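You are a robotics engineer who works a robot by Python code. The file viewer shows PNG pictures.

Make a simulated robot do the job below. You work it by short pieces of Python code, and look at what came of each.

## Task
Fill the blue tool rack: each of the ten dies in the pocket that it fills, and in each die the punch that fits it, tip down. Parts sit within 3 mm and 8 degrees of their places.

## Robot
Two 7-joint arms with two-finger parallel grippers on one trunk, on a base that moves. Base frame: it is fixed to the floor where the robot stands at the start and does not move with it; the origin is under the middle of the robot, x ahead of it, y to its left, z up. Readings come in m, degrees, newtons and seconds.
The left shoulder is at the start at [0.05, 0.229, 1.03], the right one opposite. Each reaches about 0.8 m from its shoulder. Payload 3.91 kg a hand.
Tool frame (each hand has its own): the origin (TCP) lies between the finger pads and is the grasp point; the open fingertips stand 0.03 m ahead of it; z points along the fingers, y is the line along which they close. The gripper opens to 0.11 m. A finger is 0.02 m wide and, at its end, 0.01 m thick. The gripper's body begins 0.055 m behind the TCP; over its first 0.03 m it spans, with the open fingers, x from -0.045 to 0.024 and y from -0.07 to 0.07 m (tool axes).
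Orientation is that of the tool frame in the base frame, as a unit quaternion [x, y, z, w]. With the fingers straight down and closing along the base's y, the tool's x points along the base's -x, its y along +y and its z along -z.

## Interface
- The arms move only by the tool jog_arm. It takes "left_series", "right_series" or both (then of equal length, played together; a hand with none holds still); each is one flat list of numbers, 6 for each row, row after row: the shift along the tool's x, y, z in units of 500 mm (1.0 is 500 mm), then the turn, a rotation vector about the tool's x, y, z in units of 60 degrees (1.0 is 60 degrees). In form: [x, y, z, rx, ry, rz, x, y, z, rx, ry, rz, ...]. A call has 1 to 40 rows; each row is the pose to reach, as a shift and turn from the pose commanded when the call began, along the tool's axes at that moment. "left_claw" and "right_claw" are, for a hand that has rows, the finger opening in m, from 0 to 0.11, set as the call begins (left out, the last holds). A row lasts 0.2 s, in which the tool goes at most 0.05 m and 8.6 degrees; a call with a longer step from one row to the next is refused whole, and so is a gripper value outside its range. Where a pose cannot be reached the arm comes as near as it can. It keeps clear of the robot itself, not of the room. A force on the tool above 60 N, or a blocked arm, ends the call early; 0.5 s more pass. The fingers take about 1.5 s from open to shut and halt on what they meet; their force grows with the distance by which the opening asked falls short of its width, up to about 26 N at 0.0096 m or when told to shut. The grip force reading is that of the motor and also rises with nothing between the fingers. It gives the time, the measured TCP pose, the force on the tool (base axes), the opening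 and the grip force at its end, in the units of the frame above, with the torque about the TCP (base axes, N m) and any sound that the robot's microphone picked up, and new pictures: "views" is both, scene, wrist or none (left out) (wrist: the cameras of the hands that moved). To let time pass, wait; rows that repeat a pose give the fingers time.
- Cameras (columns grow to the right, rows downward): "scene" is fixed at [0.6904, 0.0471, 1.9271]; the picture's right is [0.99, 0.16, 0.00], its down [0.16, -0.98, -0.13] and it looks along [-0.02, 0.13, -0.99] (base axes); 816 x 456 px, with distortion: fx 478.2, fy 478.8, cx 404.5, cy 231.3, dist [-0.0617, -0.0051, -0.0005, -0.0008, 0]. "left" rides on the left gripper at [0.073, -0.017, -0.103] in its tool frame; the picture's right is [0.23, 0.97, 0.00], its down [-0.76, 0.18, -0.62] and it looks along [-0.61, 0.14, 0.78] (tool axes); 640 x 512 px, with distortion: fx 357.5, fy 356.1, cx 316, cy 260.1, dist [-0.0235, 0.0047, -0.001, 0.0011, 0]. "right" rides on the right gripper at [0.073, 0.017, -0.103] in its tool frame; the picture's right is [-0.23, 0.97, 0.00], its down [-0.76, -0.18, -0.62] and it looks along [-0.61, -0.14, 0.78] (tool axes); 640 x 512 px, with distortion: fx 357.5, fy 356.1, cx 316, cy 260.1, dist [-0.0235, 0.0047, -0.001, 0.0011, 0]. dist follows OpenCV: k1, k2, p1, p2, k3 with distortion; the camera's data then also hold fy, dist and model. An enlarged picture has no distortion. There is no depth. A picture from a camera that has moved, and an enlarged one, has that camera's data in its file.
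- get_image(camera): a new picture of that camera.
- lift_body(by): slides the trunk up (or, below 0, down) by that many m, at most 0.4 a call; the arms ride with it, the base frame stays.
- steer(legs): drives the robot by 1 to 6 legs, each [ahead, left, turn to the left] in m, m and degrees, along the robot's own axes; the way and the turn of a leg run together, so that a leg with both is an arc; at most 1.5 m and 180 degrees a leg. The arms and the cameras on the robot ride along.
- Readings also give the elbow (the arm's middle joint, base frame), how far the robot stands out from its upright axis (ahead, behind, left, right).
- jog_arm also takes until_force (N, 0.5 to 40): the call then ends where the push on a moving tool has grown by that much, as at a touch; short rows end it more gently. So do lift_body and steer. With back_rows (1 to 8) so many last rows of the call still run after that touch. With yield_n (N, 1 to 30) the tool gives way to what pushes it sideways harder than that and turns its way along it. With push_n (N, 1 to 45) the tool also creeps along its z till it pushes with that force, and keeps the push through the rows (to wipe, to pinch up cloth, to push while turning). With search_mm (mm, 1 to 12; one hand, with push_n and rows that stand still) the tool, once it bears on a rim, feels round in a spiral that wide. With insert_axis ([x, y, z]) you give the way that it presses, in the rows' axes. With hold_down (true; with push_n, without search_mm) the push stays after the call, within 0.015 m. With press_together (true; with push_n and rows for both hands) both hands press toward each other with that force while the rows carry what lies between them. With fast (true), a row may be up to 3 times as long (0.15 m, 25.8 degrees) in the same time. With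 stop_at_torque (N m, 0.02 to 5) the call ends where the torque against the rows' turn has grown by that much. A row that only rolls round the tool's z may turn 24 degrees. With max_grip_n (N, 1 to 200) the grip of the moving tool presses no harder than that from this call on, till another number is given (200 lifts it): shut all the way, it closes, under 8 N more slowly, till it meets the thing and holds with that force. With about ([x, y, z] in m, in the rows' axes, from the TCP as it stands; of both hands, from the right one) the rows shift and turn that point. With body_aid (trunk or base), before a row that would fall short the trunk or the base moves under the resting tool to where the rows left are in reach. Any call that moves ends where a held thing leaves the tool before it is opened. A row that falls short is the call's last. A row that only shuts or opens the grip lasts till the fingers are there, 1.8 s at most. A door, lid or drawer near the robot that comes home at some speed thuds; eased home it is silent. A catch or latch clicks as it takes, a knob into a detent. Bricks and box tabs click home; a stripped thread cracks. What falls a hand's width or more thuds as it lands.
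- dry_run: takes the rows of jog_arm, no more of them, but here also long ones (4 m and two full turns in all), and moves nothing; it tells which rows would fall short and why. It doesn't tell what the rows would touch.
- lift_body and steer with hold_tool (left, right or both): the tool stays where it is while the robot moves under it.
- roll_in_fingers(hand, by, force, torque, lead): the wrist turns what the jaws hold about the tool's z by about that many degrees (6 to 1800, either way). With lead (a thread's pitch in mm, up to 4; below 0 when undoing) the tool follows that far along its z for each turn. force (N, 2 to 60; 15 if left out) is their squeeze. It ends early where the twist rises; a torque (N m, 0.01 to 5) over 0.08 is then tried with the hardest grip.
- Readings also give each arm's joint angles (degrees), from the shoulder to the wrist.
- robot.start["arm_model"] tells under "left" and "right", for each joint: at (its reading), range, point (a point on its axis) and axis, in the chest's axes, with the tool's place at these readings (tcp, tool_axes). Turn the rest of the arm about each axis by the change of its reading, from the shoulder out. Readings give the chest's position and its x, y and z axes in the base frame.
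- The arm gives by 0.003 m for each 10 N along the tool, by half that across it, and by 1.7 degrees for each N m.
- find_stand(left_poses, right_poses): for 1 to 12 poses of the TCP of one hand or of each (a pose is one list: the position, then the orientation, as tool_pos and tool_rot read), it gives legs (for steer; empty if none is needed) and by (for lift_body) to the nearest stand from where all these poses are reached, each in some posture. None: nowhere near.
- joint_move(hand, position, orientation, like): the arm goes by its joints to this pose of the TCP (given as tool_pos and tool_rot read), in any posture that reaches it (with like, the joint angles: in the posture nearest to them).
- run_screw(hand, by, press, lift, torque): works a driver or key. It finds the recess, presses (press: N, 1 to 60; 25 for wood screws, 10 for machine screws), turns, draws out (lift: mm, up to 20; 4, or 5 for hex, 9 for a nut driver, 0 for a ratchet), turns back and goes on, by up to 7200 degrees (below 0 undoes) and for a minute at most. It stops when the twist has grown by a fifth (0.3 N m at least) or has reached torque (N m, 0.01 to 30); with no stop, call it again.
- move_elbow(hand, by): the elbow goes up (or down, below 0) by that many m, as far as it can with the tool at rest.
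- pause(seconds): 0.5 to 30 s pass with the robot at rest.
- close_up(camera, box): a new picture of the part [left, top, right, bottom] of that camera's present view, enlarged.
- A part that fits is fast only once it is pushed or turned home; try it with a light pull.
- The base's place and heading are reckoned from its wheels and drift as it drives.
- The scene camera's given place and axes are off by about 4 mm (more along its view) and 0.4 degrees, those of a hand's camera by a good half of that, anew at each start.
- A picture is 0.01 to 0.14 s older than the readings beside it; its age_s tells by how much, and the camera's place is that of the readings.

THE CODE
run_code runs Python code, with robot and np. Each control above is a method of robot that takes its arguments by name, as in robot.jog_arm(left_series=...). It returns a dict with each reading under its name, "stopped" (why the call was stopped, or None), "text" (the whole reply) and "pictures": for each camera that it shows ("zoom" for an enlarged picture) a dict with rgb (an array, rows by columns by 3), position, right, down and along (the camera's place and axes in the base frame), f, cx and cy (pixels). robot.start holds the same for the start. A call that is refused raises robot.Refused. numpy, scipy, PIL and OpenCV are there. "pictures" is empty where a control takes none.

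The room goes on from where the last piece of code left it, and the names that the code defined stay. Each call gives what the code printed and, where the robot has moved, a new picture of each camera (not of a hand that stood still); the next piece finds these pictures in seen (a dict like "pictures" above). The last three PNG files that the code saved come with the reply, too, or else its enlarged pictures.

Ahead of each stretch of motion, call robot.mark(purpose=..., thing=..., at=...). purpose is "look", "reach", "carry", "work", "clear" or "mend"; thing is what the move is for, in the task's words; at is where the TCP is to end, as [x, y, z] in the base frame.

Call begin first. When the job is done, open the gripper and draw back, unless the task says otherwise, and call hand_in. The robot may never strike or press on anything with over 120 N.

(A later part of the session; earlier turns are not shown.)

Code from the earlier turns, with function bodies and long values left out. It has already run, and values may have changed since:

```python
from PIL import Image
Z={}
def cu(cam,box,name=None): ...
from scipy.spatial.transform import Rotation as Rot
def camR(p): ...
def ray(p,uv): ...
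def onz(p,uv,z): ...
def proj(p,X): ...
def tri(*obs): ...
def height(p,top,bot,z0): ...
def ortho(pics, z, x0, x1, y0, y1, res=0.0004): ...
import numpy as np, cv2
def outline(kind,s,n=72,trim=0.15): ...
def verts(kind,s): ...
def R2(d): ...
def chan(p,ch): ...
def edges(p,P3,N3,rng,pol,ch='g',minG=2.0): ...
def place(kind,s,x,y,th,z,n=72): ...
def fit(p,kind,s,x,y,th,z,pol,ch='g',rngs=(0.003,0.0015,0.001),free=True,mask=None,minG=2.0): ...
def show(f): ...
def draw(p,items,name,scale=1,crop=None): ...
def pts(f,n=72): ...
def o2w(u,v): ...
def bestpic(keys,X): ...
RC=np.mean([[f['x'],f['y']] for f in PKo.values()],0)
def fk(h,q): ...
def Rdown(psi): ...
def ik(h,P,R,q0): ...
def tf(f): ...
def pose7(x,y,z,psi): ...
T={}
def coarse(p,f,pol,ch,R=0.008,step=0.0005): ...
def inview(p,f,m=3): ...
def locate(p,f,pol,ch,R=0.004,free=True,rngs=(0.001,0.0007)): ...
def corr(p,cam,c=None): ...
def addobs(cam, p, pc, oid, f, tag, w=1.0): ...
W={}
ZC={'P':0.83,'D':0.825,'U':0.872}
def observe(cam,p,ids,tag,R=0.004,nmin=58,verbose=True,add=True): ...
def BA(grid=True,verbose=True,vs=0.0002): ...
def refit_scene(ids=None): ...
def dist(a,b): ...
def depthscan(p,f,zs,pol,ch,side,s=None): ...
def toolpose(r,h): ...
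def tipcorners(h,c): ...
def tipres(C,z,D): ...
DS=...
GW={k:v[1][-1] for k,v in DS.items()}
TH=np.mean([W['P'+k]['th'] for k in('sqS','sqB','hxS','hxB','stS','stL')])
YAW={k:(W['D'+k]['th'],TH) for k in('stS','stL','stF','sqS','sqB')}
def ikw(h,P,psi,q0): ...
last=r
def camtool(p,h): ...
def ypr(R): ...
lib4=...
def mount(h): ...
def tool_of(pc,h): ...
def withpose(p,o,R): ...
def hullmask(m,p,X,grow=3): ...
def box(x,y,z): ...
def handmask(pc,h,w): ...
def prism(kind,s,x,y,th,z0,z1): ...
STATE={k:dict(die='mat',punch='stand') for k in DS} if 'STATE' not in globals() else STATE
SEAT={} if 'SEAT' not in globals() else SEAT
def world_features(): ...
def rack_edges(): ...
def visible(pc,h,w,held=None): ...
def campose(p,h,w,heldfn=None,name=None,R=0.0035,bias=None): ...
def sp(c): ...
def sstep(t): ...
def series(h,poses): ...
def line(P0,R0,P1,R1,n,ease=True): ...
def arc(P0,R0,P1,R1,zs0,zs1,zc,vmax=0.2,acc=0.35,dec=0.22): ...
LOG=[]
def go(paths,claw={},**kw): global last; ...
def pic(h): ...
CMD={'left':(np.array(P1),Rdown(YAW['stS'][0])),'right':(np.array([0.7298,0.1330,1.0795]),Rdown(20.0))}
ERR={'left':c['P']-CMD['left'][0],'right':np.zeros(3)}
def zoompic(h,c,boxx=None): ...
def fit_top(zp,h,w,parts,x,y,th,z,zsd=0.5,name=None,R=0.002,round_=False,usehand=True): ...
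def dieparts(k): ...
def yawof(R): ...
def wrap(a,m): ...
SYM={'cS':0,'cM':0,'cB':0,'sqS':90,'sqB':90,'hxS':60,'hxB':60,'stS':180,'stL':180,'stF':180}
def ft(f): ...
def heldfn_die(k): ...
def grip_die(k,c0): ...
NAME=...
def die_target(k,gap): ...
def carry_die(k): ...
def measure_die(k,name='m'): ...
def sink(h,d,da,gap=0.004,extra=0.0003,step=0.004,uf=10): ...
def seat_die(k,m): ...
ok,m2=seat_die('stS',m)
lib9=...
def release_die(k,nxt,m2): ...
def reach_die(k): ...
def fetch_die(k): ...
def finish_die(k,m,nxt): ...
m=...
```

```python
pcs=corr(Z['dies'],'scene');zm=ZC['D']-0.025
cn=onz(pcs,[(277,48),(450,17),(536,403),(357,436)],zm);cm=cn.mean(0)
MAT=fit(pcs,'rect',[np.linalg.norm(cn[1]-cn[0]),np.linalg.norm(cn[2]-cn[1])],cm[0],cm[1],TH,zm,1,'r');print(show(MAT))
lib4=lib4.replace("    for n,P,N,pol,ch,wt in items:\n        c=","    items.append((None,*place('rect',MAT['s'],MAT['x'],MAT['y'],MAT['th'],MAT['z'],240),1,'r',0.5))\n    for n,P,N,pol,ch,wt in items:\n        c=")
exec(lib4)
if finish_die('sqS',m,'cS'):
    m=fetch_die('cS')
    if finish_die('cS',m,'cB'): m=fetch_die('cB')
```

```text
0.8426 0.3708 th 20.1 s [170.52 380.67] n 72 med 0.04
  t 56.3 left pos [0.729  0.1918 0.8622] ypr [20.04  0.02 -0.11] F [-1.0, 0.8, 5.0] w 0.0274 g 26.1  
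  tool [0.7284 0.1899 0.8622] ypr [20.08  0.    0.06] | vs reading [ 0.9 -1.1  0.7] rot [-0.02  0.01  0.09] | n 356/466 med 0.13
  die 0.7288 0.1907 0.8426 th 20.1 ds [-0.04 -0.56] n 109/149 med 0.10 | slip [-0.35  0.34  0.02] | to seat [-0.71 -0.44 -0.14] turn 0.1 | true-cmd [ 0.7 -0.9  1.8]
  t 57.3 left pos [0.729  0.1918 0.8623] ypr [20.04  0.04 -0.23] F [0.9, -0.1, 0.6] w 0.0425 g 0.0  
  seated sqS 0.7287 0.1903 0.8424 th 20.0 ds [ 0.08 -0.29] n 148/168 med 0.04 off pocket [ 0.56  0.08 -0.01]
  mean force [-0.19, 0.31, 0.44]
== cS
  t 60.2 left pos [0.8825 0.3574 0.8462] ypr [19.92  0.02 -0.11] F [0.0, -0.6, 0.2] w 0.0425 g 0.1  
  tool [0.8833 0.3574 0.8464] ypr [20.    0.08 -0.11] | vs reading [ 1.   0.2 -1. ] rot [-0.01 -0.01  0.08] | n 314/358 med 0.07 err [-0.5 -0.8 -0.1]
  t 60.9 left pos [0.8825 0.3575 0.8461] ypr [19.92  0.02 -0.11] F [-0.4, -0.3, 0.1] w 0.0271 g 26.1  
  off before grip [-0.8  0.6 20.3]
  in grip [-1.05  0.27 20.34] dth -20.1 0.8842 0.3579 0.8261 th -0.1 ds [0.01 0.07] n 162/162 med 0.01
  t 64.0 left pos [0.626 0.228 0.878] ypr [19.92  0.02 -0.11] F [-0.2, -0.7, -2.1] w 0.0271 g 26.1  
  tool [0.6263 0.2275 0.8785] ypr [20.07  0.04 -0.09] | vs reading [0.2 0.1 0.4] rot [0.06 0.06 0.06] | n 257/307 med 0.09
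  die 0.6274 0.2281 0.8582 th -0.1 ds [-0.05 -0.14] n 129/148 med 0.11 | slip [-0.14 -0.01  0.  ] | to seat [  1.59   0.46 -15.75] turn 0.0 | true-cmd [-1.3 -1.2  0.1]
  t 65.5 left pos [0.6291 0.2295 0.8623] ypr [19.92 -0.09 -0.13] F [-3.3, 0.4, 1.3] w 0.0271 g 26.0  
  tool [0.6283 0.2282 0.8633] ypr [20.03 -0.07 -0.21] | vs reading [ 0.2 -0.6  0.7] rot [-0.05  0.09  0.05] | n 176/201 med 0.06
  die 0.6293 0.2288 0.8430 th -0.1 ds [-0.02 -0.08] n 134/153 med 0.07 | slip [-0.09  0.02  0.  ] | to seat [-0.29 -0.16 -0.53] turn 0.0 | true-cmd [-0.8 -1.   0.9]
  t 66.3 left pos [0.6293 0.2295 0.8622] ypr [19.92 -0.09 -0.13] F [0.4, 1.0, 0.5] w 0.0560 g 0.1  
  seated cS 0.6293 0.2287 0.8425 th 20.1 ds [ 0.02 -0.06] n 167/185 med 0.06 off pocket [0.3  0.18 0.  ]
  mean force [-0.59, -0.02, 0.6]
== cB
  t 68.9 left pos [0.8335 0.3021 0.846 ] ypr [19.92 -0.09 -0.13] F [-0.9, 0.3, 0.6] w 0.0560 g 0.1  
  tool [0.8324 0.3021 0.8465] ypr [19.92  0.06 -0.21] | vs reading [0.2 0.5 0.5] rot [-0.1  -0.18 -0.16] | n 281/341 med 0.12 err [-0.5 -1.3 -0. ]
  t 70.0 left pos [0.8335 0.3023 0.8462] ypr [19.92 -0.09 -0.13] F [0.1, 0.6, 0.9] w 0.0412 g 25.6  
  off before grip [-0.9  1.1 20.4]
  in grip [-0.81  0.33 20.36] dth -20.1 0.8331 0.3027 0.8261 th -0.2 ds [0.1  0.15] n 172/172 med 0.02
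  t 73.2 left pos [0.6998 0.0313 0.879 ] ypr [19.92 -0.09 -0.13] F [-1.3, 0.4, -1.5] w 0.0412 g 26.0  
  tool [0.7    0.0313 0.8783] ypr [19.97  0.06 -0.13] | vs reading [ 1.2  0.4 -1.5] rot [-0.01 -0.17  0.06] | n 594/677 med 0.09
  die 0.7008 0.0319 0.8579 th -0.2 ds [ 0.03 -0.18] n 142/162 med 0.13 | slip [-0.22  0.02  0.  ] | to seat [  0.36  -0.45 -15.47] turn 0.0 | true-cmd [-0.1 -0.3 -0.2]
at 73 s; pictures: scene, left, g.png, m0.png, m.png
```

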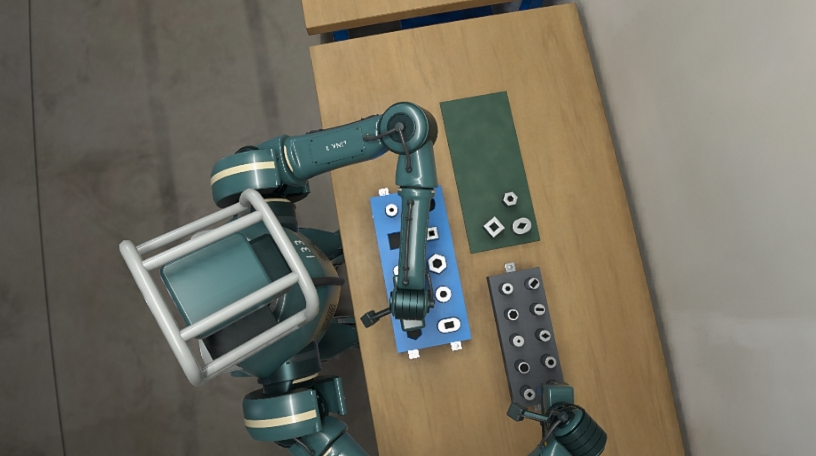

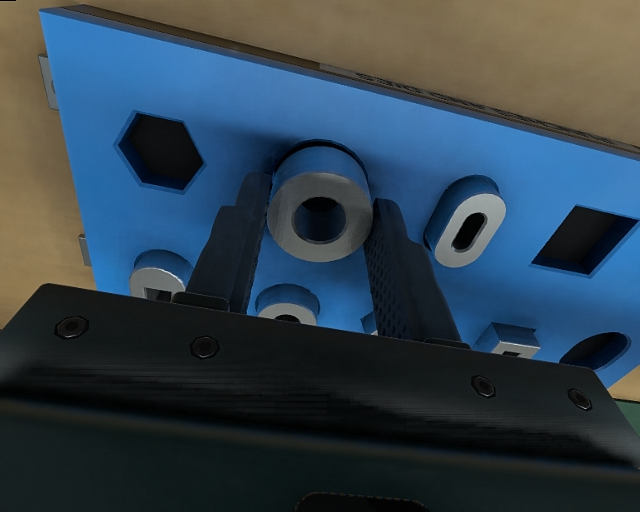

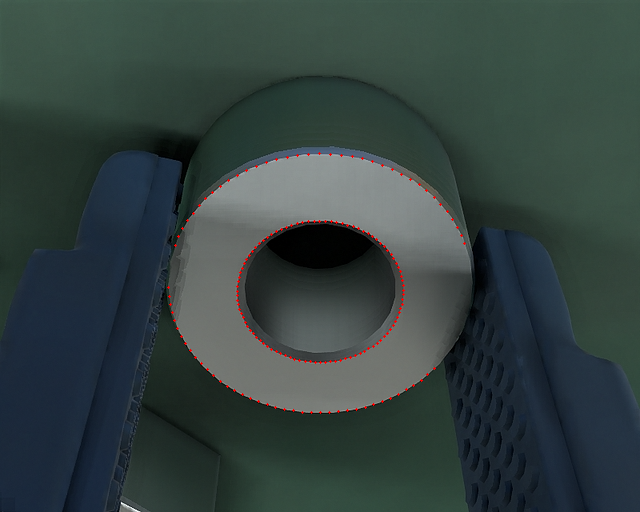

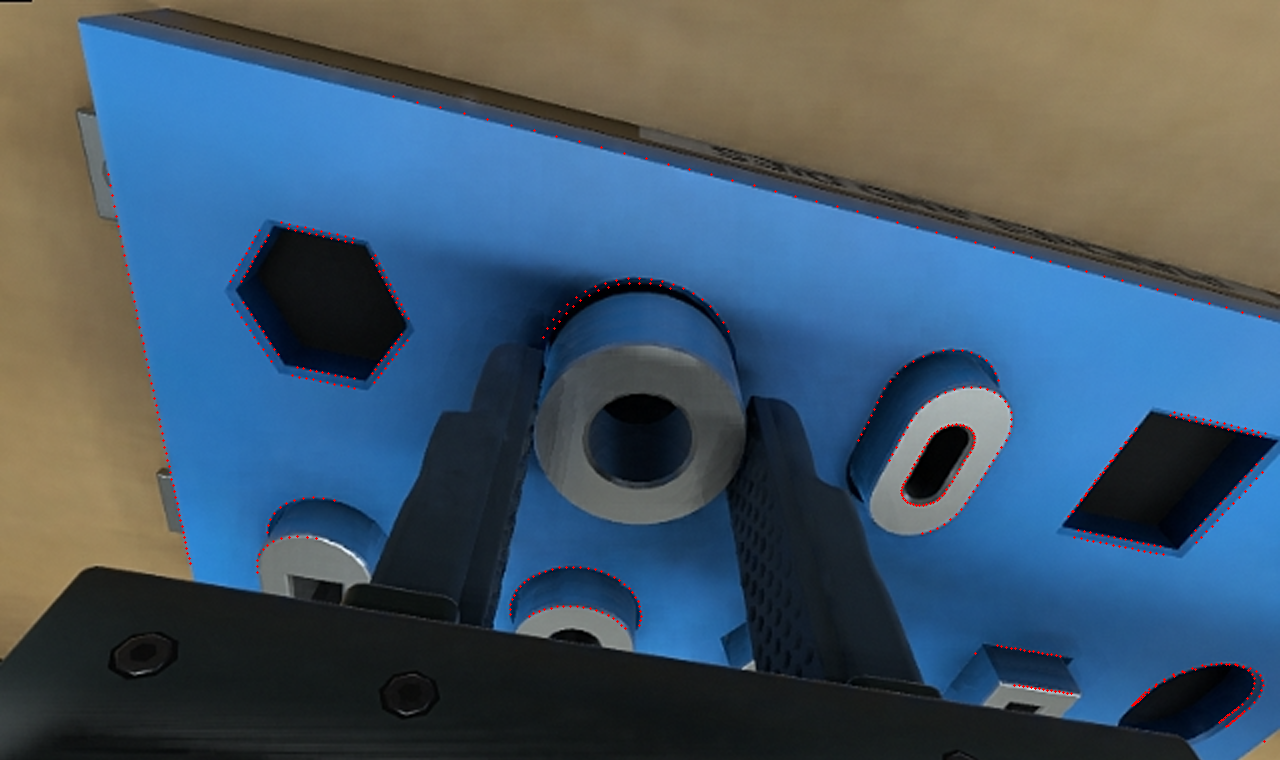

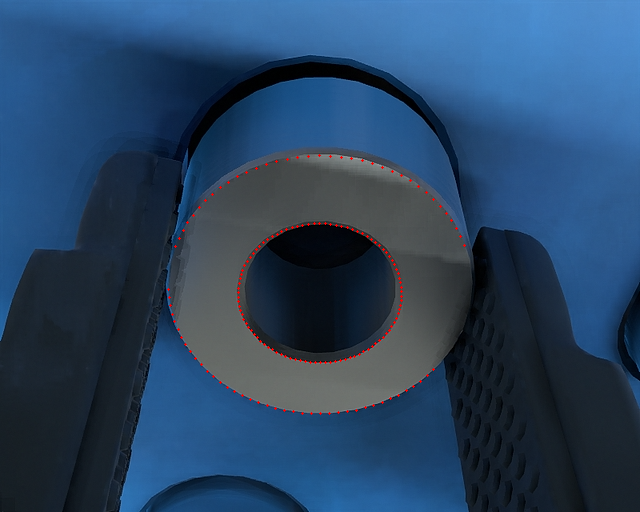

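```python
def seat_die(k,m):
    r=sink('left',m['d']+[-0.00025,-0.00025,0],m['da'],extra=0.0001)
    m2=measure_die(k,'s');ok=r['stopped'] is None and m2['d'][2]>-0.0015
    return ok,m2
if finish_die('cB',m,'hxS'):
    m=fetch_die('hxS')
    if finish_die('hxS',m,'sqB'): m=fetch_die('sqB')
```

```text
t 74.9 left pos [0.7003 0.0318 0.8618] ypr [19.92 -0.11 -0.02] F [1.1, 1.0, -1.8] w 0.0412 g 25.9  
  tool [0.7005 0.0307 0.8627] ypr [19.98  0.09 -0.04] | vs reading [0.9 0.2 0.4] rot [-0.02 -0.26 -0.04] | n 442/481 med 0.07
  die 0.7014 0.0313 0.8424 th -0.2 ds [ 0.11 -0.11] n 152/169 med 0.12 | slip [-0.17  0.03 -0.01] | to seat [-0.2   0.11  0.07] turn 0.0 | true-cmd [ 0.4 -0.3 -0.2]
  t 75.4 left pos [0.7018 0.0309 0.8631] ypr [19.92 -0.09 -0.13] F [0.0, 0.4, 0.8] w 0.0521 g 0.0  
  seated cB 0.7011 0.0312 0.8424 th 20.1 ds [-0.05 -0.15] n 161/186 med 0.08 off pocket [-0.13 -0.21 -0.04]
  mean force [0.04, 0.53, -0.69]
== hxS
  t 78.6 left pos [0.8988 0.3033 0.8455] ypr [22.26  0.11  0.02] F [1.0, 0.6, 0.4] w 0.0521 g 0.1  
  tool [0.8986 0.3027 0.8464] ypr [22.33  0.16 -0.14] | vs reading [0.4 1.6 0.5] rot [-0.01 -0.08  0.1 ] | n 239/365 med 0.24 err [-0.  -1.2 -0.1]
  t 79.4 left pos [0.8987 0.3035 0.8455] ypr [22.26  0.11  0.02] F [-0.2, 0.6, 1.5] w 0.0307 g 25.8  
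  off before grip [-0.4  1.1 20.3]
  in grip [-0.7   0.34 20.29] dth -30.3 0.8992 0.3032 0.8261 th -7.9 ds [ 0.18 -0.14] n 128/154 med 0.04
  t 82.8 left pos [ 0.7244 -0.0356  0.8777] ypr [-9.64  0.11 -0.01] F [-0.2, -0.5, -2.4] w 0.0306 g 25.6  
  tool [ 0.7235 -0.0344  0.8783] ypr [-9.69 -0.07 -0.12] | vs reading [0.2 1.4 1.5] rot [-0.2   0.15 -0.02] | n 413/510 med 0.13
  die 0.7244 -0.0340 0.8580 th -39.7 ds [ 0.02 -0.46] n 128/164 med 0.11 | slip [-0.13  0.24  0.01] | to seat [  0.95  -0.36 -15.55] turn -0.2 | true-cmd [-0.6 -0.6 -0.1]
  t 84.4 left pos [ 0.724  -0.0348  0.8615] ypr [-9.64  0.23 -0.02] F [-0.4, 0.1, -0.9] w 0.0306 g 26.0  
  tool [ 0.7245 -0.0345  0.8633] ypr [-9.67 -0.08 -0.08] | vs reading [0.6 1.5 0.3] rot [-0.08  0.19 -0.02] | n 342/382 med 0.11
  die 0.7254 -0.0341 0.8430 th -39.8 ds [ 0.03 -0.48] n 126/164 med 0.12 | slip [-0.11  0.25  0.01] | to seat [-0.08 -0.3  -0.52] turn -0.1 | true-cmd [-0.2 -0.1  0.5]
  t 85.2 left pos [ 0.724  -0.0348  0.8613] ypr [-9.64  0.11 -0.01] F [-0.1, -0.1, -0.6] w 0.0495 g 0.2  
  seated hxS 0.7253 -0.0340 0.8424 th 19.9 ds [ 0.   -0.63] n 142/190 med 0.15 off pocket [ 0.07  0.37 -0.07]
  mean force [0.09, -0.38, -0.22]
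== sqB
  t 89.2 left pos [0.869  0.2322 0.847 ] ypr [49.03 -0.16 -0.2 ] F [-0.3, -0.5, -0.9] w 0.0495 g 0.1  
  tool [0.8698 0.2303 0.847 ] ypr [49.24 -0.13 -0.24] | vs reading [ 0.5 -0.3  0.5] rot [-0.01 -0.    0.11] | n 198/239 med 0.11 err [-0.3 -1.   0.5]
  t 89.7 left pos [0.8689 0.2321 0.8473] ypr [49.54 -0.1  -0.05] F [-0.6, 1.5, 0.6] w 0.0355 g 26.0  
  off before grip [-1.   0.5 20.9]
  in grip [-1.37  0.32 20.9 ] dth -0.3 0.8704 0.2315 0.8261 th 48.9 ds [ 0.13 -0.26] n 149/163 med 0.07
  t 92.5 left pos [0.6522 0.1622 0.8786] ypr [20.39 -0.25  0.07] F [0.7, 0.1, -2.2] w 0.0355 g 25.8  
  tool [0.6517 0.1612 0.8796] ypr [20.58 -0.08  0.12] | vs reading [1.8 0.1 1. ] rot [ 0.15 -0.19  0.23] | n 507/573 med 0.12
  die 0.6529 0.1622 0.8586 th 20.4 ds [ 0.08 -0.46] n 143/167 med 0.09 | slip [-0.12  0.19  0.01] | to seat [  0.2    0.39 -16.19] turn -0.3 | true-cmd [ 0.3 -1.5  0.5]
at 93 s; pictures: scene, left, g.png, m0.png, m.png
```

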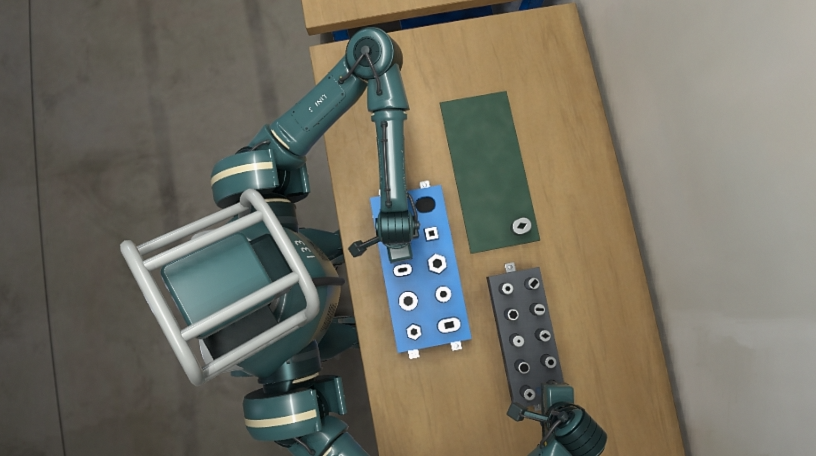

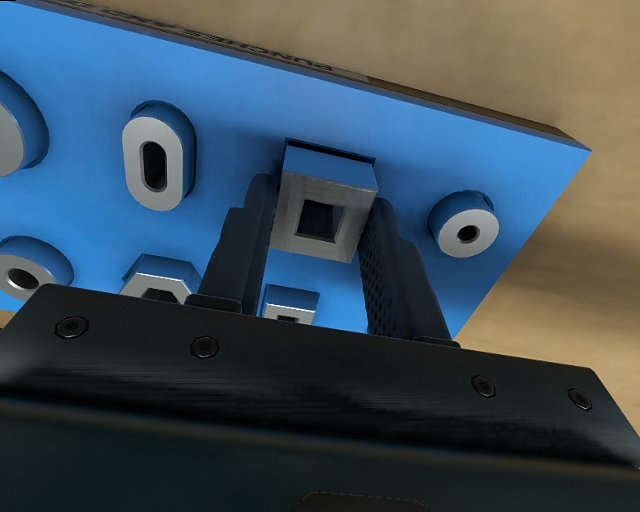

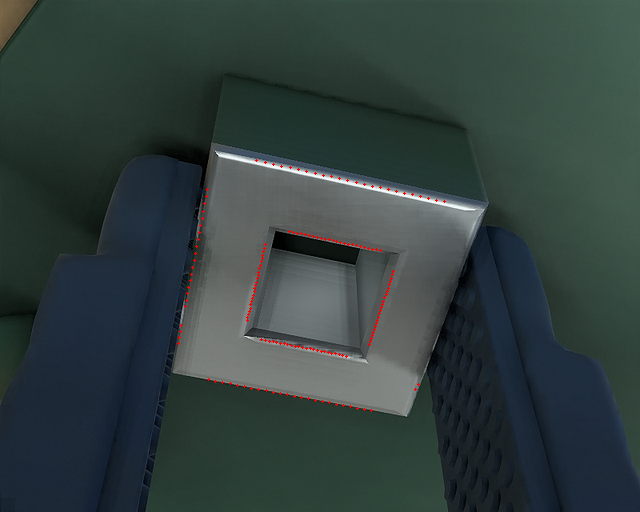

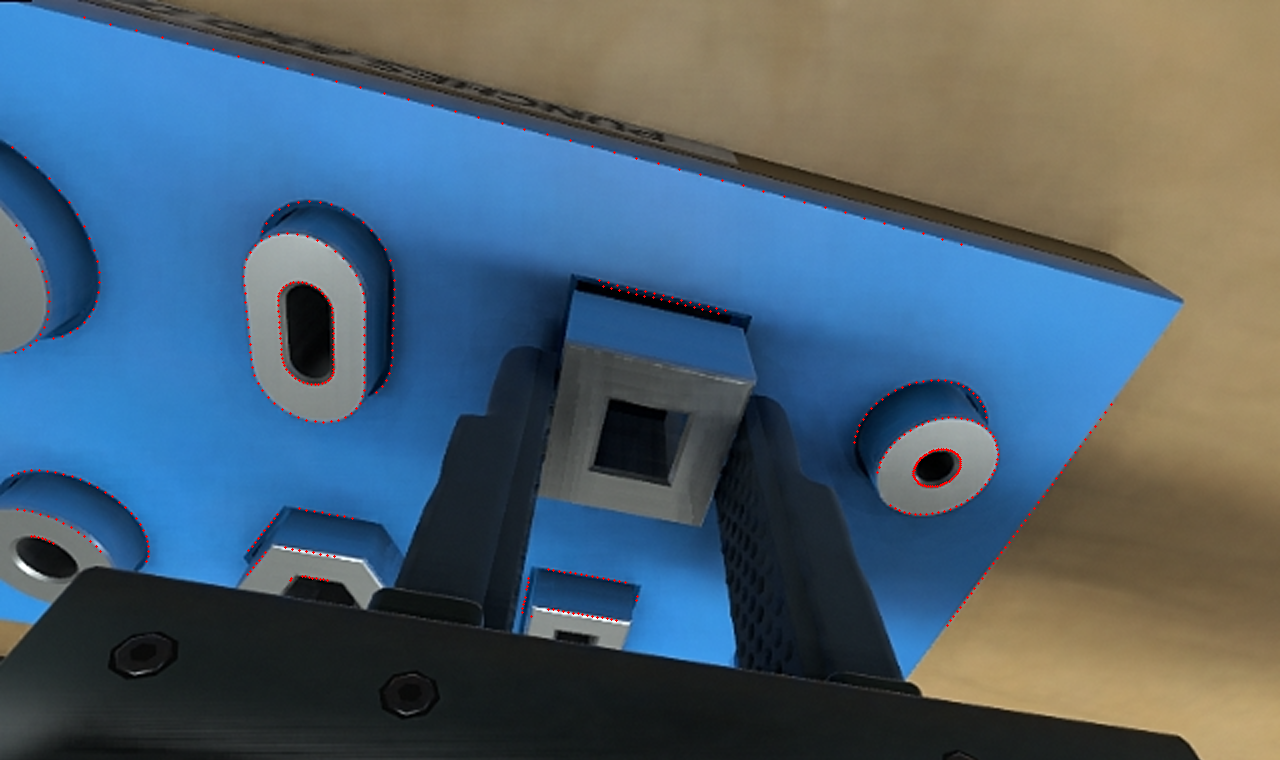

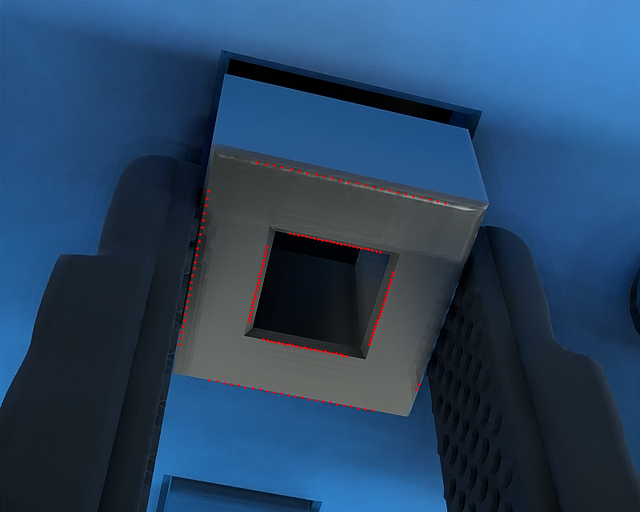

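```python
if finish_die('sqB',m,'stF'):
    m=fetch_die('stF')
    print(finish_die('stF',m,None))
```

```text
t 94.0 left pos [0.652  0.1639 0.8628] ypr [20.28 -0.02  0.11] F [2.5, 1.0, -1.1] w 0.0355 g 26.2  
  tool [0.6516 0.1621 0.8639] ypr [20.34  0.28  0.17] | vs reading [0.9 0.2 1. ] rot [ 0.1  -0.16  0.13] | n 405/428 med 0.11
  die 0.6529 0.1631 0.8430 th 20.1 ds [ 0.16 -0.37] n 145/157 med 0.06 | slip [-0.12  0.12  0.  ] | to seat [ 0.03 -0.55 -0.57] turn -0.0 | true-cmd [ 0.2 -0.7  1.1]
  t 94.6 left pos [0.6504 0.1634 0.8628] ypr [20.15 -0.02  0.11] F [0.4, -0.1, 0.2] w 0.0494 g 0.1  
  seated sqB 0.6528 0.1631 0.8424 th 20.1 ds [ 0.03 -0.53] n 163/192 med 0.12 off pocket [-0.28  0.47 -0.06]
  mean force [1.28, 0.06, -0.39]
== stF
  t 97.6 left pos [0.9327 0.2455 0.8458] ypr [31.8   0.03 -0.11] F [-0.8, 0.3, -0.5] w 0.0494 g 0.1  
  tool [0.9333 0.2438 0.8478] ypr [31.88  0.06 -0.13] | vs reading [-0.3 -0.3  0.8] rot [ 0.02 -0.06 -0.02] | n 146/169 med 0.10 err [-0.4 -0.9  1.3]
  t 98.3 left pos [0.9326 0.2457 0.8458] ypr [31.8   0.03 -0.11] F [0.2, 0.2, 0.6] w 0.0359 g 26.8  
  off before grip [-0.8  0.6 21.7]
  in grip [-1.53  0.54 21.69] dth -0.9 0.9343 0.2450 0.8261 th 31.0 ds [ 0.23 -0.09] n 150/159 med 0.10
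  t 101.1 left pos [0.7024 0.256  0.8806] ypr [20.98  0.2   0.15] F [0.4, -0.2, -1.5] w 0.0359 g 26.4  
  tool [0.7023 0.2551 0.8813] ypr [20.79  0.2   0.28] | vs reading [ 0.1 -1.8  0.3] rot [ 0.24 -0.21 -0.17] | n 277/344 med 0.16
  die 0.7039 0.2562 0.8596 th 21.5 ds [ 0.2  -0.45] n 137/159 med 0.13 | slip [-0.31 -0.14  0.  ] | to seat [  0.07  -0.27 -17.13] turn -1.4 | true-cmd [-0.1 -0.7  1.4]
  t 102.8 left pos [0.7028 0.2558 0.8733] ypr [19.7   0.34  0.06] F [0.8, 2.0, -1.0] w 0.0359 g 26.2 STOP: stopped in row 6 (left hand): the force on the tool changed by as much as was asked; the commanded pose now lies on the row's line, as far along as the tool got 
  tool [0.7023 0.2545 0.8741] ypr [19.62  0.6   0.43] | vs reading [ 0.4 -0.6  0.7] rot [ 0.29 -0.2  -0.19] | n 241/310 med 0.16
  die 0.7041 0.2556 0.8525 th 20.3 ds [ 0.21 -0.39] n 139/167 med 0.10 | slip [-0.29 -0.12  0.  ] | to seat [ -0.26   0.21 -10.  ] turn -0.1 | true-cmd [ 0.1 -0.8 11.5]
HALT seat
False
at 103 s; pictures: scene, left, m.png, s0.png, s.png
```

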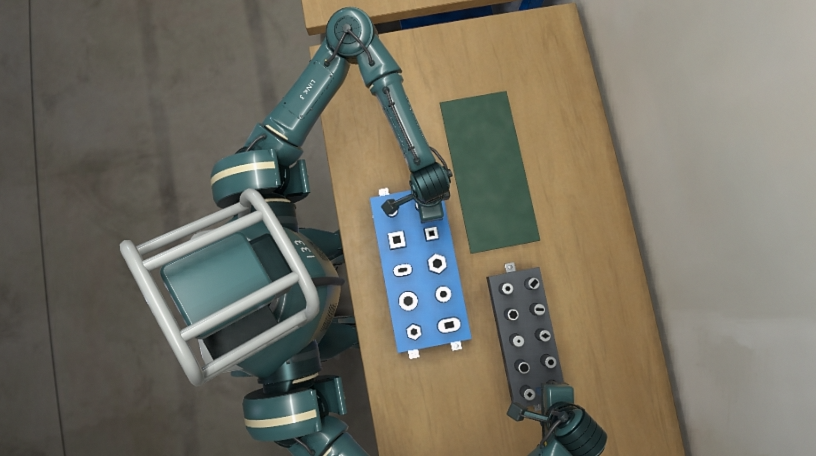

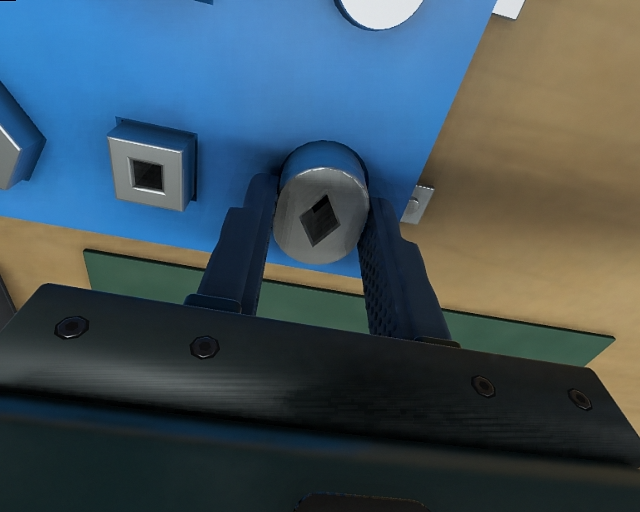

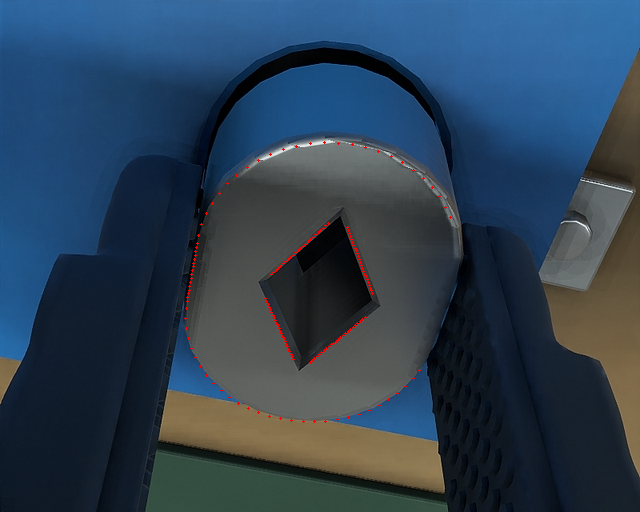

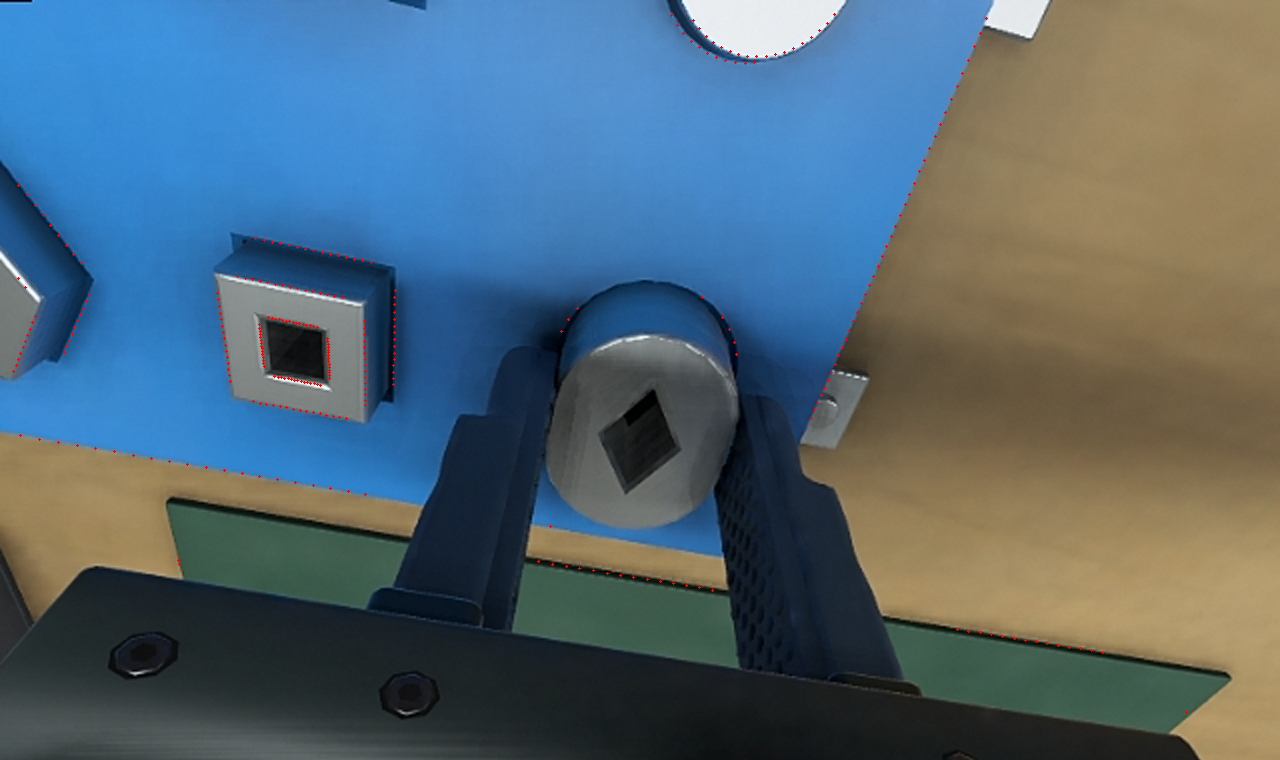

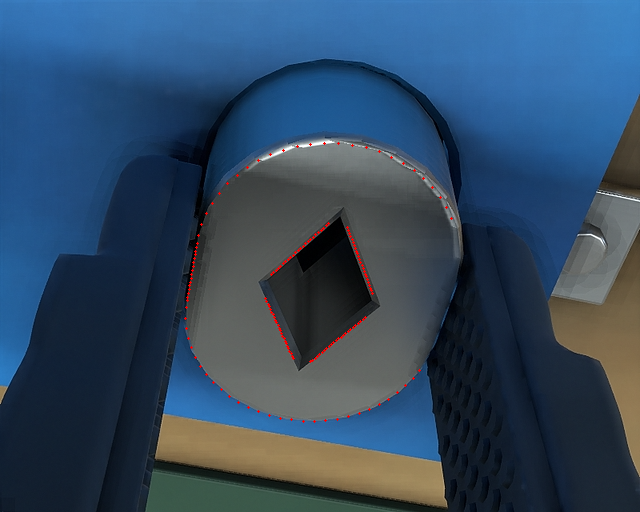

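```python
print(last['text'][:700])
def orth(pc,x,y,z,th,half=0.032,res=0.0001):
    a=np.arange(-half,half,res);U,V=np.meshgrid(a,-a);Q=np.c_[U.ravel(),V.ravel()]@R2(th).T+[x,y]
    uv=proj(pc,np.c_[Q,np.full(len(Q),z)]).astype(np.float32).reshape(U.shape+(2,))
    return cv2.remap(pc['rgb'],uv[...,0],uv[...,1],cv2.INTER_CUBIC)
p=W['PstF'];d=W['DstF']
A=orth(corr(Z['r1'],'scene'),p['x'],p['y'],p['z'],TH);B=orth(corr(Z['d3'],'scene'),d['x'],d['y'],d['z'],d['th']);C=orth(corr(T['R_b'],'right'),p['x'],p['y'],p['z'],TH)
Image.fromarray(np.hstack([A,B,C])).point(lambda v:int(255*(v/255)**0.7)).save('cmp.png')
for nm,pc,f,pol,ch,s in(('pocket in',corr(Z['r1'],'scene'),p,1,'b',p['s']-0.00305),('pocket out',corr(Z['r1'],'scene'),p,1,'r',p['s']),('die',corr(Z['d3'],'scene'),d,-1,'r',d['s'])):
    P,N=place('stad',s,f['x'],f['y'],f['th'],f['z'],48);uv,ok,st=edges(pc,P,N,0.001,pol,ch);print(nm,np.round(((onz(pc,uv,f['z'])-P)*N).sum(1)*1e3,1))
z=cu('left',[270,125,377,211]);Image.fromarray(z['rgb']).point(lambda v:int(255*(v/255)**0.55)).save('near.png')
```

```text
t: 102.8
left_tool_pos: [0.7028, 0.2558, 0.8733]
left_tool_rot: [-0.171, 0.985, 0.0, 0.003]
left_force: [0.8, 2.0, -1.0]
left_torque: [0.05, -0.03, -0.04]
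left_width: 0.0359
left_gripper_force: 26.2
left_joint angles: [111.2, 43.1, -107.1, 122.5, 101.4, -79.9, 75.7]
left_elbow: [0.5195, 0.4869, 1.1123]
right_tool_pos: [0.9935, -0.1233, 0.9783]
right_tool_rot: [-0.086, 0.996, 0.001, 0.0]
right_force: [0.3, 0.2, 0.8]
right_torque: [0.01, -0.03, 0.01]
right_width: 0.0399
right_gripper_force: 0.1
right_joint angles: [108.9, 49.9, -93.3, 81.9, -79.3, 102.6, -137.0]
right_elbow: [0.8015, -0.3458, 1.0973]
left joints allow a turn about the tool's z of: [250.0, -100.0]
trunk travel left (down, up): 
pocket in [ 0.   0.1  0.1  0.  -0.  -0.1 -0.1 -0.2 -0.2 -0.3 -0.2 -0.3 -0.4 -0.3 -0.3 -0.4 -0.2 -0.2 -0.2 -0.3 -0.2 -0.3 -0.3 -0.3 -0.4 -0.2 -0.2 -0.2 -0.2
  0.  -0.2  0.1  0.1  0.2  0.2  0.2  0.2  0.2  0.2  0.1  0.2  0.2  0.2  0.2  0.2  0.2  0.2  0.2]
pocket out [-0.1 -0.  -0.  -0.1 -0.1 -0.   0.  -0.  -0.   0.   0.1 -0.  -0.   0.  -0.  -0.1  0.   0.1  0.   0.   0.   0.1  0.1  0.1 -0.1 -0.   0.  -0.   0.
  0.1  0.1  0.   0.   0.1  0.1  0.  -0.1  0.   0.  -0.1 -0.   0.  -0.   0.   0.   0.   0.   0. ]
die [ 0.1  0.4  0.  -0.1 -0.1  0.2 -0.1  0.1  0.1 -0.1  0.1 -0.1 -0.1  0.1  0.1  0.   0.1  0.2  0.2  0.1  0.1  0.1  0.1  0.1 -0.   0.1 -0.1 -0.1 -0.1
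 -0.  -0.  -0.1 -0.1  0.1  0.1  0.   0.   0.   0.  -0.2  0.1 -0.1 -0.1 -0.1 -0.1 -0.1 -0.2  0.3]
at 103 s; pictures: cmp.png, near.png
```

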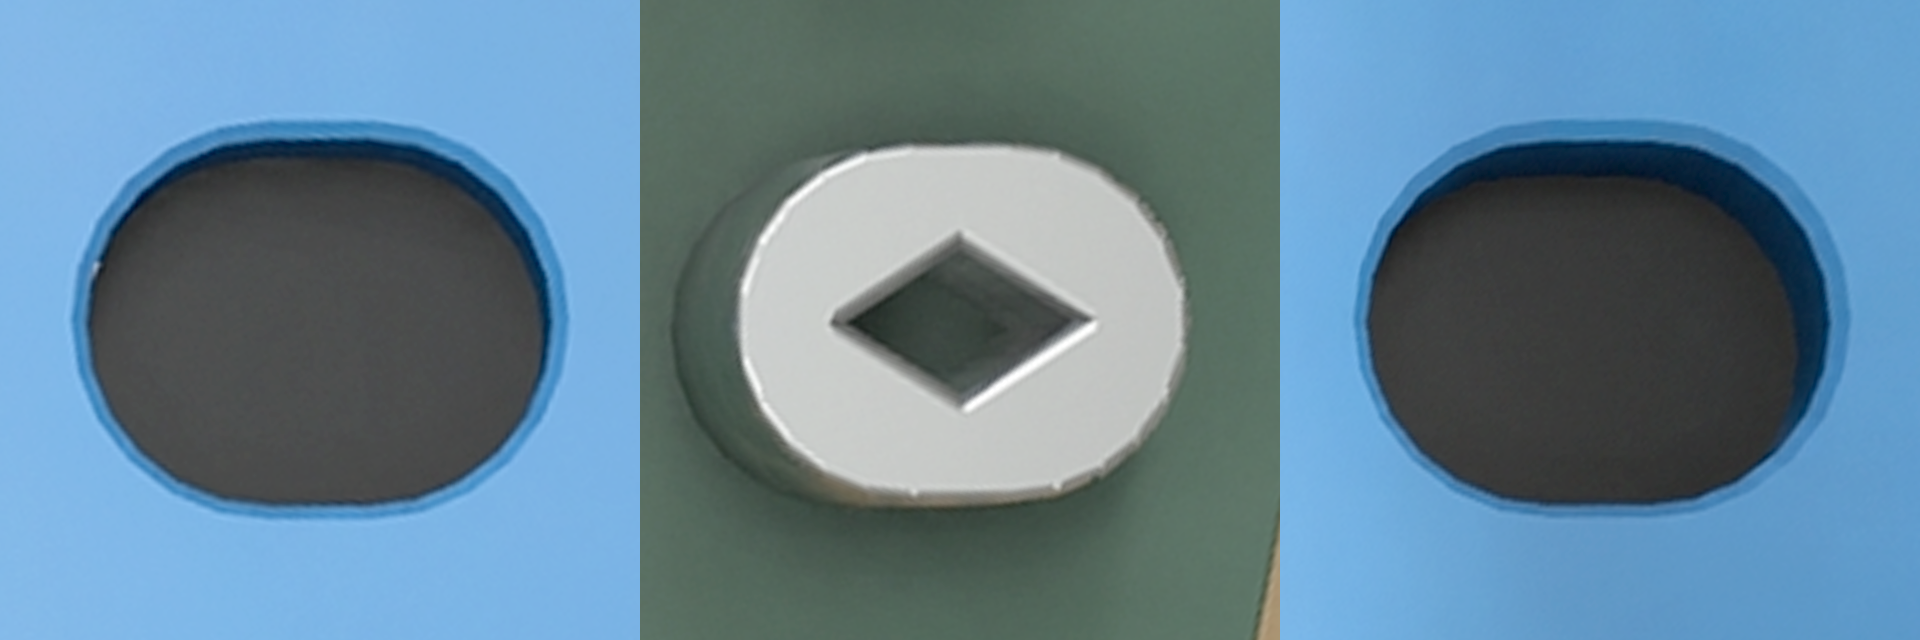

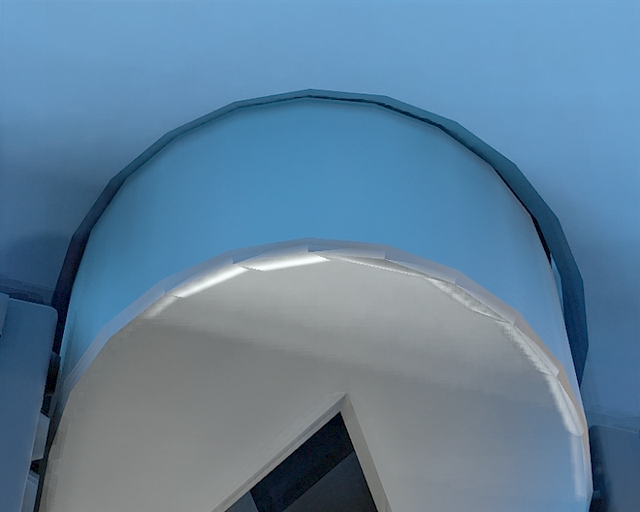

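```python
P0,R0=CMD['left'];CMD['left']=(np.array([P0[0],P0[1],0.8728]),R0)
P0=CMD['left'][0];sh=np.r_[R2(TH)@[-0.0001,0.0006],0]
R1=Rot.from_rotvec(np.radians([-0.1,0.2,0.4])).as_matrix()@R0
print(ypr(R0),ypr(R1))
robot.mark(purpose='mend',thing='wide oval die',at=(P0+sh+[0,0,-0.0100]).tolist())
r=go({'left':[(P0+sh+[0,0,-z],R1) for z in(0,0.001,0.003,0.0055,0.008,0.0100)]},until_force=12)
m2=measure_die('stF','s')
```

```text
[19.65  0.    0.  ] [20.05 -0.2  -0.1 ]
  t 104.3 left pos [0.7033 0.2567 0.8626] ypr [20.15  0.23  0.04] F [4.6, 1.1, -1.4] w 0.0359 g 26.1  
  tool [0.7028 0.2554 0.8648] ypr [20.14  0.39  0.46] | vs reading [0.  0.2 0.5] rot [ 0.38 -0.15 -0.09] | n 211/278 med 0.16
  die 0.7045 0.2566 0.8431 th 20.8 ds [ 0.18 -0.38] n 137/166 med 0.12 | slip [-0.29 -0.13  0.  ] | to seat [-0.6  -0.74 -0.67] turn -0.7 | true-cmd [ 0.9 -0.4  2. ]
at 104 s; pictures: scene, left, s0.png, s.png
```

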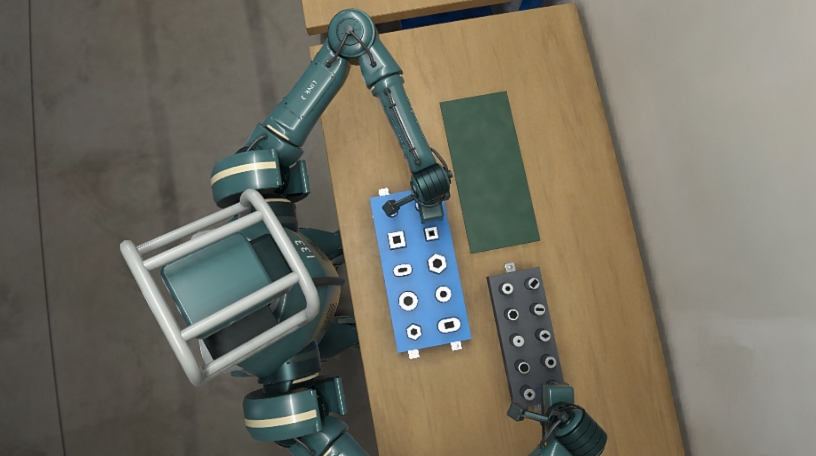

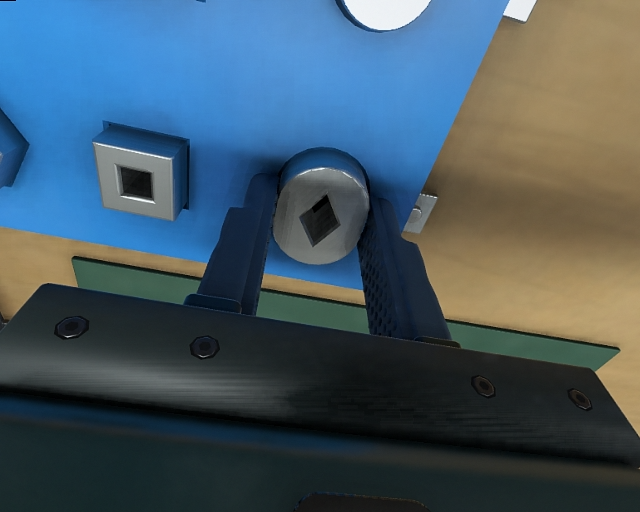

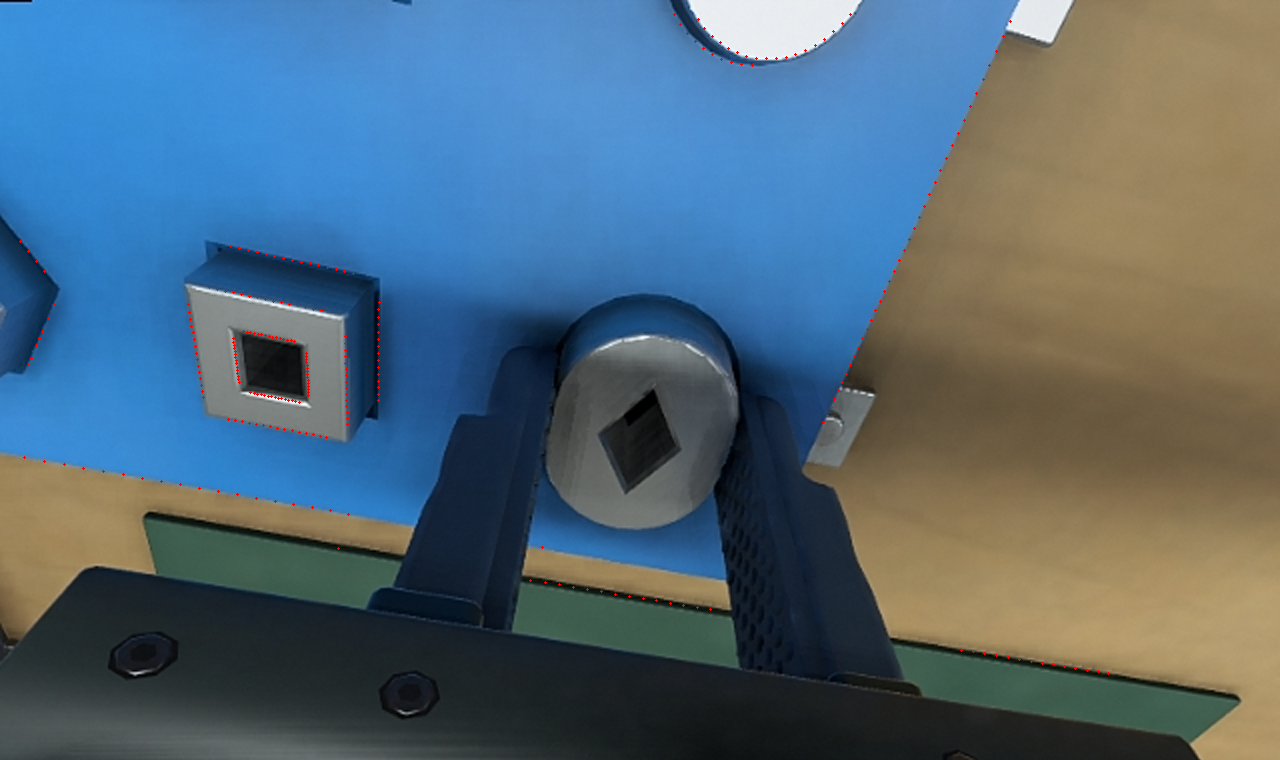

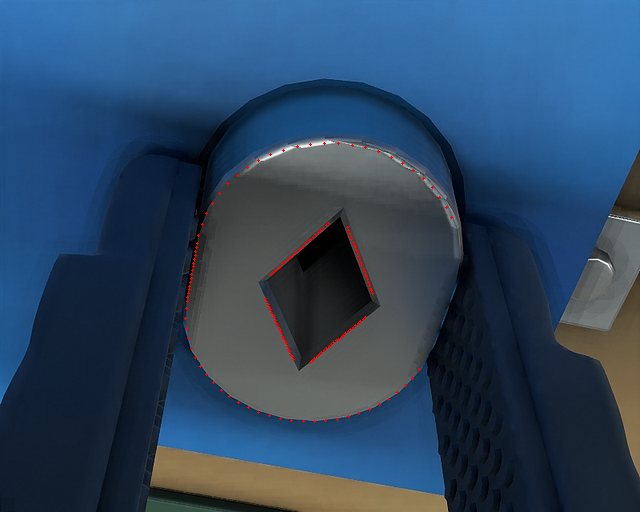

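```python
release_die('stF',None,m2)
u=W['UsqS'];GZ=0.005   # punch head 5 mm below the TCP: 25 mm of shank between the fingers
Tg=np.array([u['x'],u['y'],ZC['U']+GZ])
rest=np.r_[RC+R2(20)@[0.03,0.40],1.0]
pl=arc(*CMD['left'],rest,Rdown(10),CMD['left'][0][2]+0.02,1.0,1.0)
pr=line(*CMD['right'],Tg,Rdown(10.2),len(pl))
d=robot.dry_run(left_series=series('left',pl),right_series=series('right',pr));print(d['text'],len(pl))
if 'every row is in reach' in d['text']:
    robot.mark(purpose='reach',thing='small square punch',at=Tg.tolist())
    r=go({'left':pl,'right':pr})
    c=campose(pic('right'),'right',r['right_width'],name='a');print(sp(c),'err',np.round((c['P']-Tg)*1e3,1))
    for n,b in(('q1',[350,178,486,254]),('q2',[355,240,491,316]),('q3',[365,288,501,364])): Z[n]=cu('scene',b)
    for k in DS:
        pk=W['P'+k];p=corr(bestpic(['q1','q2','q3'],[pk['x'],pk['y'],0.8425]),'scene')
        f=fit_top(p,None,0,dieparts(k),pk['x'],pk['y'],TH,ZC['P']+0.013,zsd=0.05,round_=SYM[k]==0,usehand=False,name='q' if k=='hxB' else None)
        SEAT[k]=dict(x=f['x'],y=f['y'],th=f['th'],z=ZC['P']+0.013);print(k,ft(f),np.round([(f['x']-pk['x'])*1e3,(f['y']-pk['y'])*1e3],2))
```

```text
t 105.3 left pos [0.7033 0.2566 0.8629] ypr [20.04  0.32  0.17] F [0.3, -0.8, 0.5] w 0.0499 g 0.2  
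  seated stF 0.7041 0.2564 0.8425 th 19.4 ds [ 0.18 -0.26] n 158/180 med 0.12 off pocket [0.07 0.38 0.  ]
every row is in reach 13
  t 108.4 left pos [0.606  0.4981 0.9993] ypr [9.98 0.22 0.13] F [0.4, -0.1, -1.5] w 0.0499 g 0.0  
  t 108.4 right pos [ 0.9933 -0.1235  0.8718] ypr [ 9.87 -0.01  0.11] F [-0.5, 0.3, 1.1] w 0.0399 g 0.0  
tool [ 0.9923 -0.1232  0.8716] ypr [ 9.89 -0.04 -0.  ] | vs reading [-0.6 -0.9 -1.4] rot [-0.04  0.04 -0.02] | n 120/120 med 0.04 err [ 0.1  0.8 -0.8]
cS 0.6294 0.2285 0.8425 th 20.1 ds [ 0.06 -0.07] n 192/192 med 0.02 [0.41 0.01]
cM 0.7764 0.0591 0.8425 th 20.1 ds [ 0.05 -0.01] n 192/192 med 0.03 [0.07 0.24]
cB 0.7009 0.0311 0.8425 th 20.1 ds [ 0.09 -0.06] n 192/192 med 0.03 [-0.31 -0.34]
sqS 0.7283 0.1901 0.8425 th 20.0 ds [-0.6  0.1] n 192/192 med 0.10 [ 0.2  -0.11]
sqB 0.6525 0.1628 0.8425 th 20.1 ds [-0.59  0.02] n 192/192 med 0.15 [-0.54  0.12]
hxS 0.7247 -0.0342 0.8425 th 20.0 ds [-0.76  0.34] n 192/192 med 0.10 [-0.56  0.15]
hxB 0.7518 0.1249 0.8425 th 20.4 ds [-0.69  0.34] n 192/192 med 0.08 [-0.42  0.34]
stS 0.6771 0.0974 0.8425 th 20.3 ds [ 0.1  -0.05] n 192/192 med 0.03 [-0.08  0.28]
stL 0.7998 -0.0065 0.8425 th 20.4 ds [-0.64  0.21] n 182/192 med 0.08 [-0.54  0.39]
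stF 0.7034 0.2558 0.8425 th 20.5 ds [-0.61  0.35] n 182/192 med 0.08 [-0.64 -0.2 ]
at 108 s; pictures: scene, right, left, a.png, q.png
```

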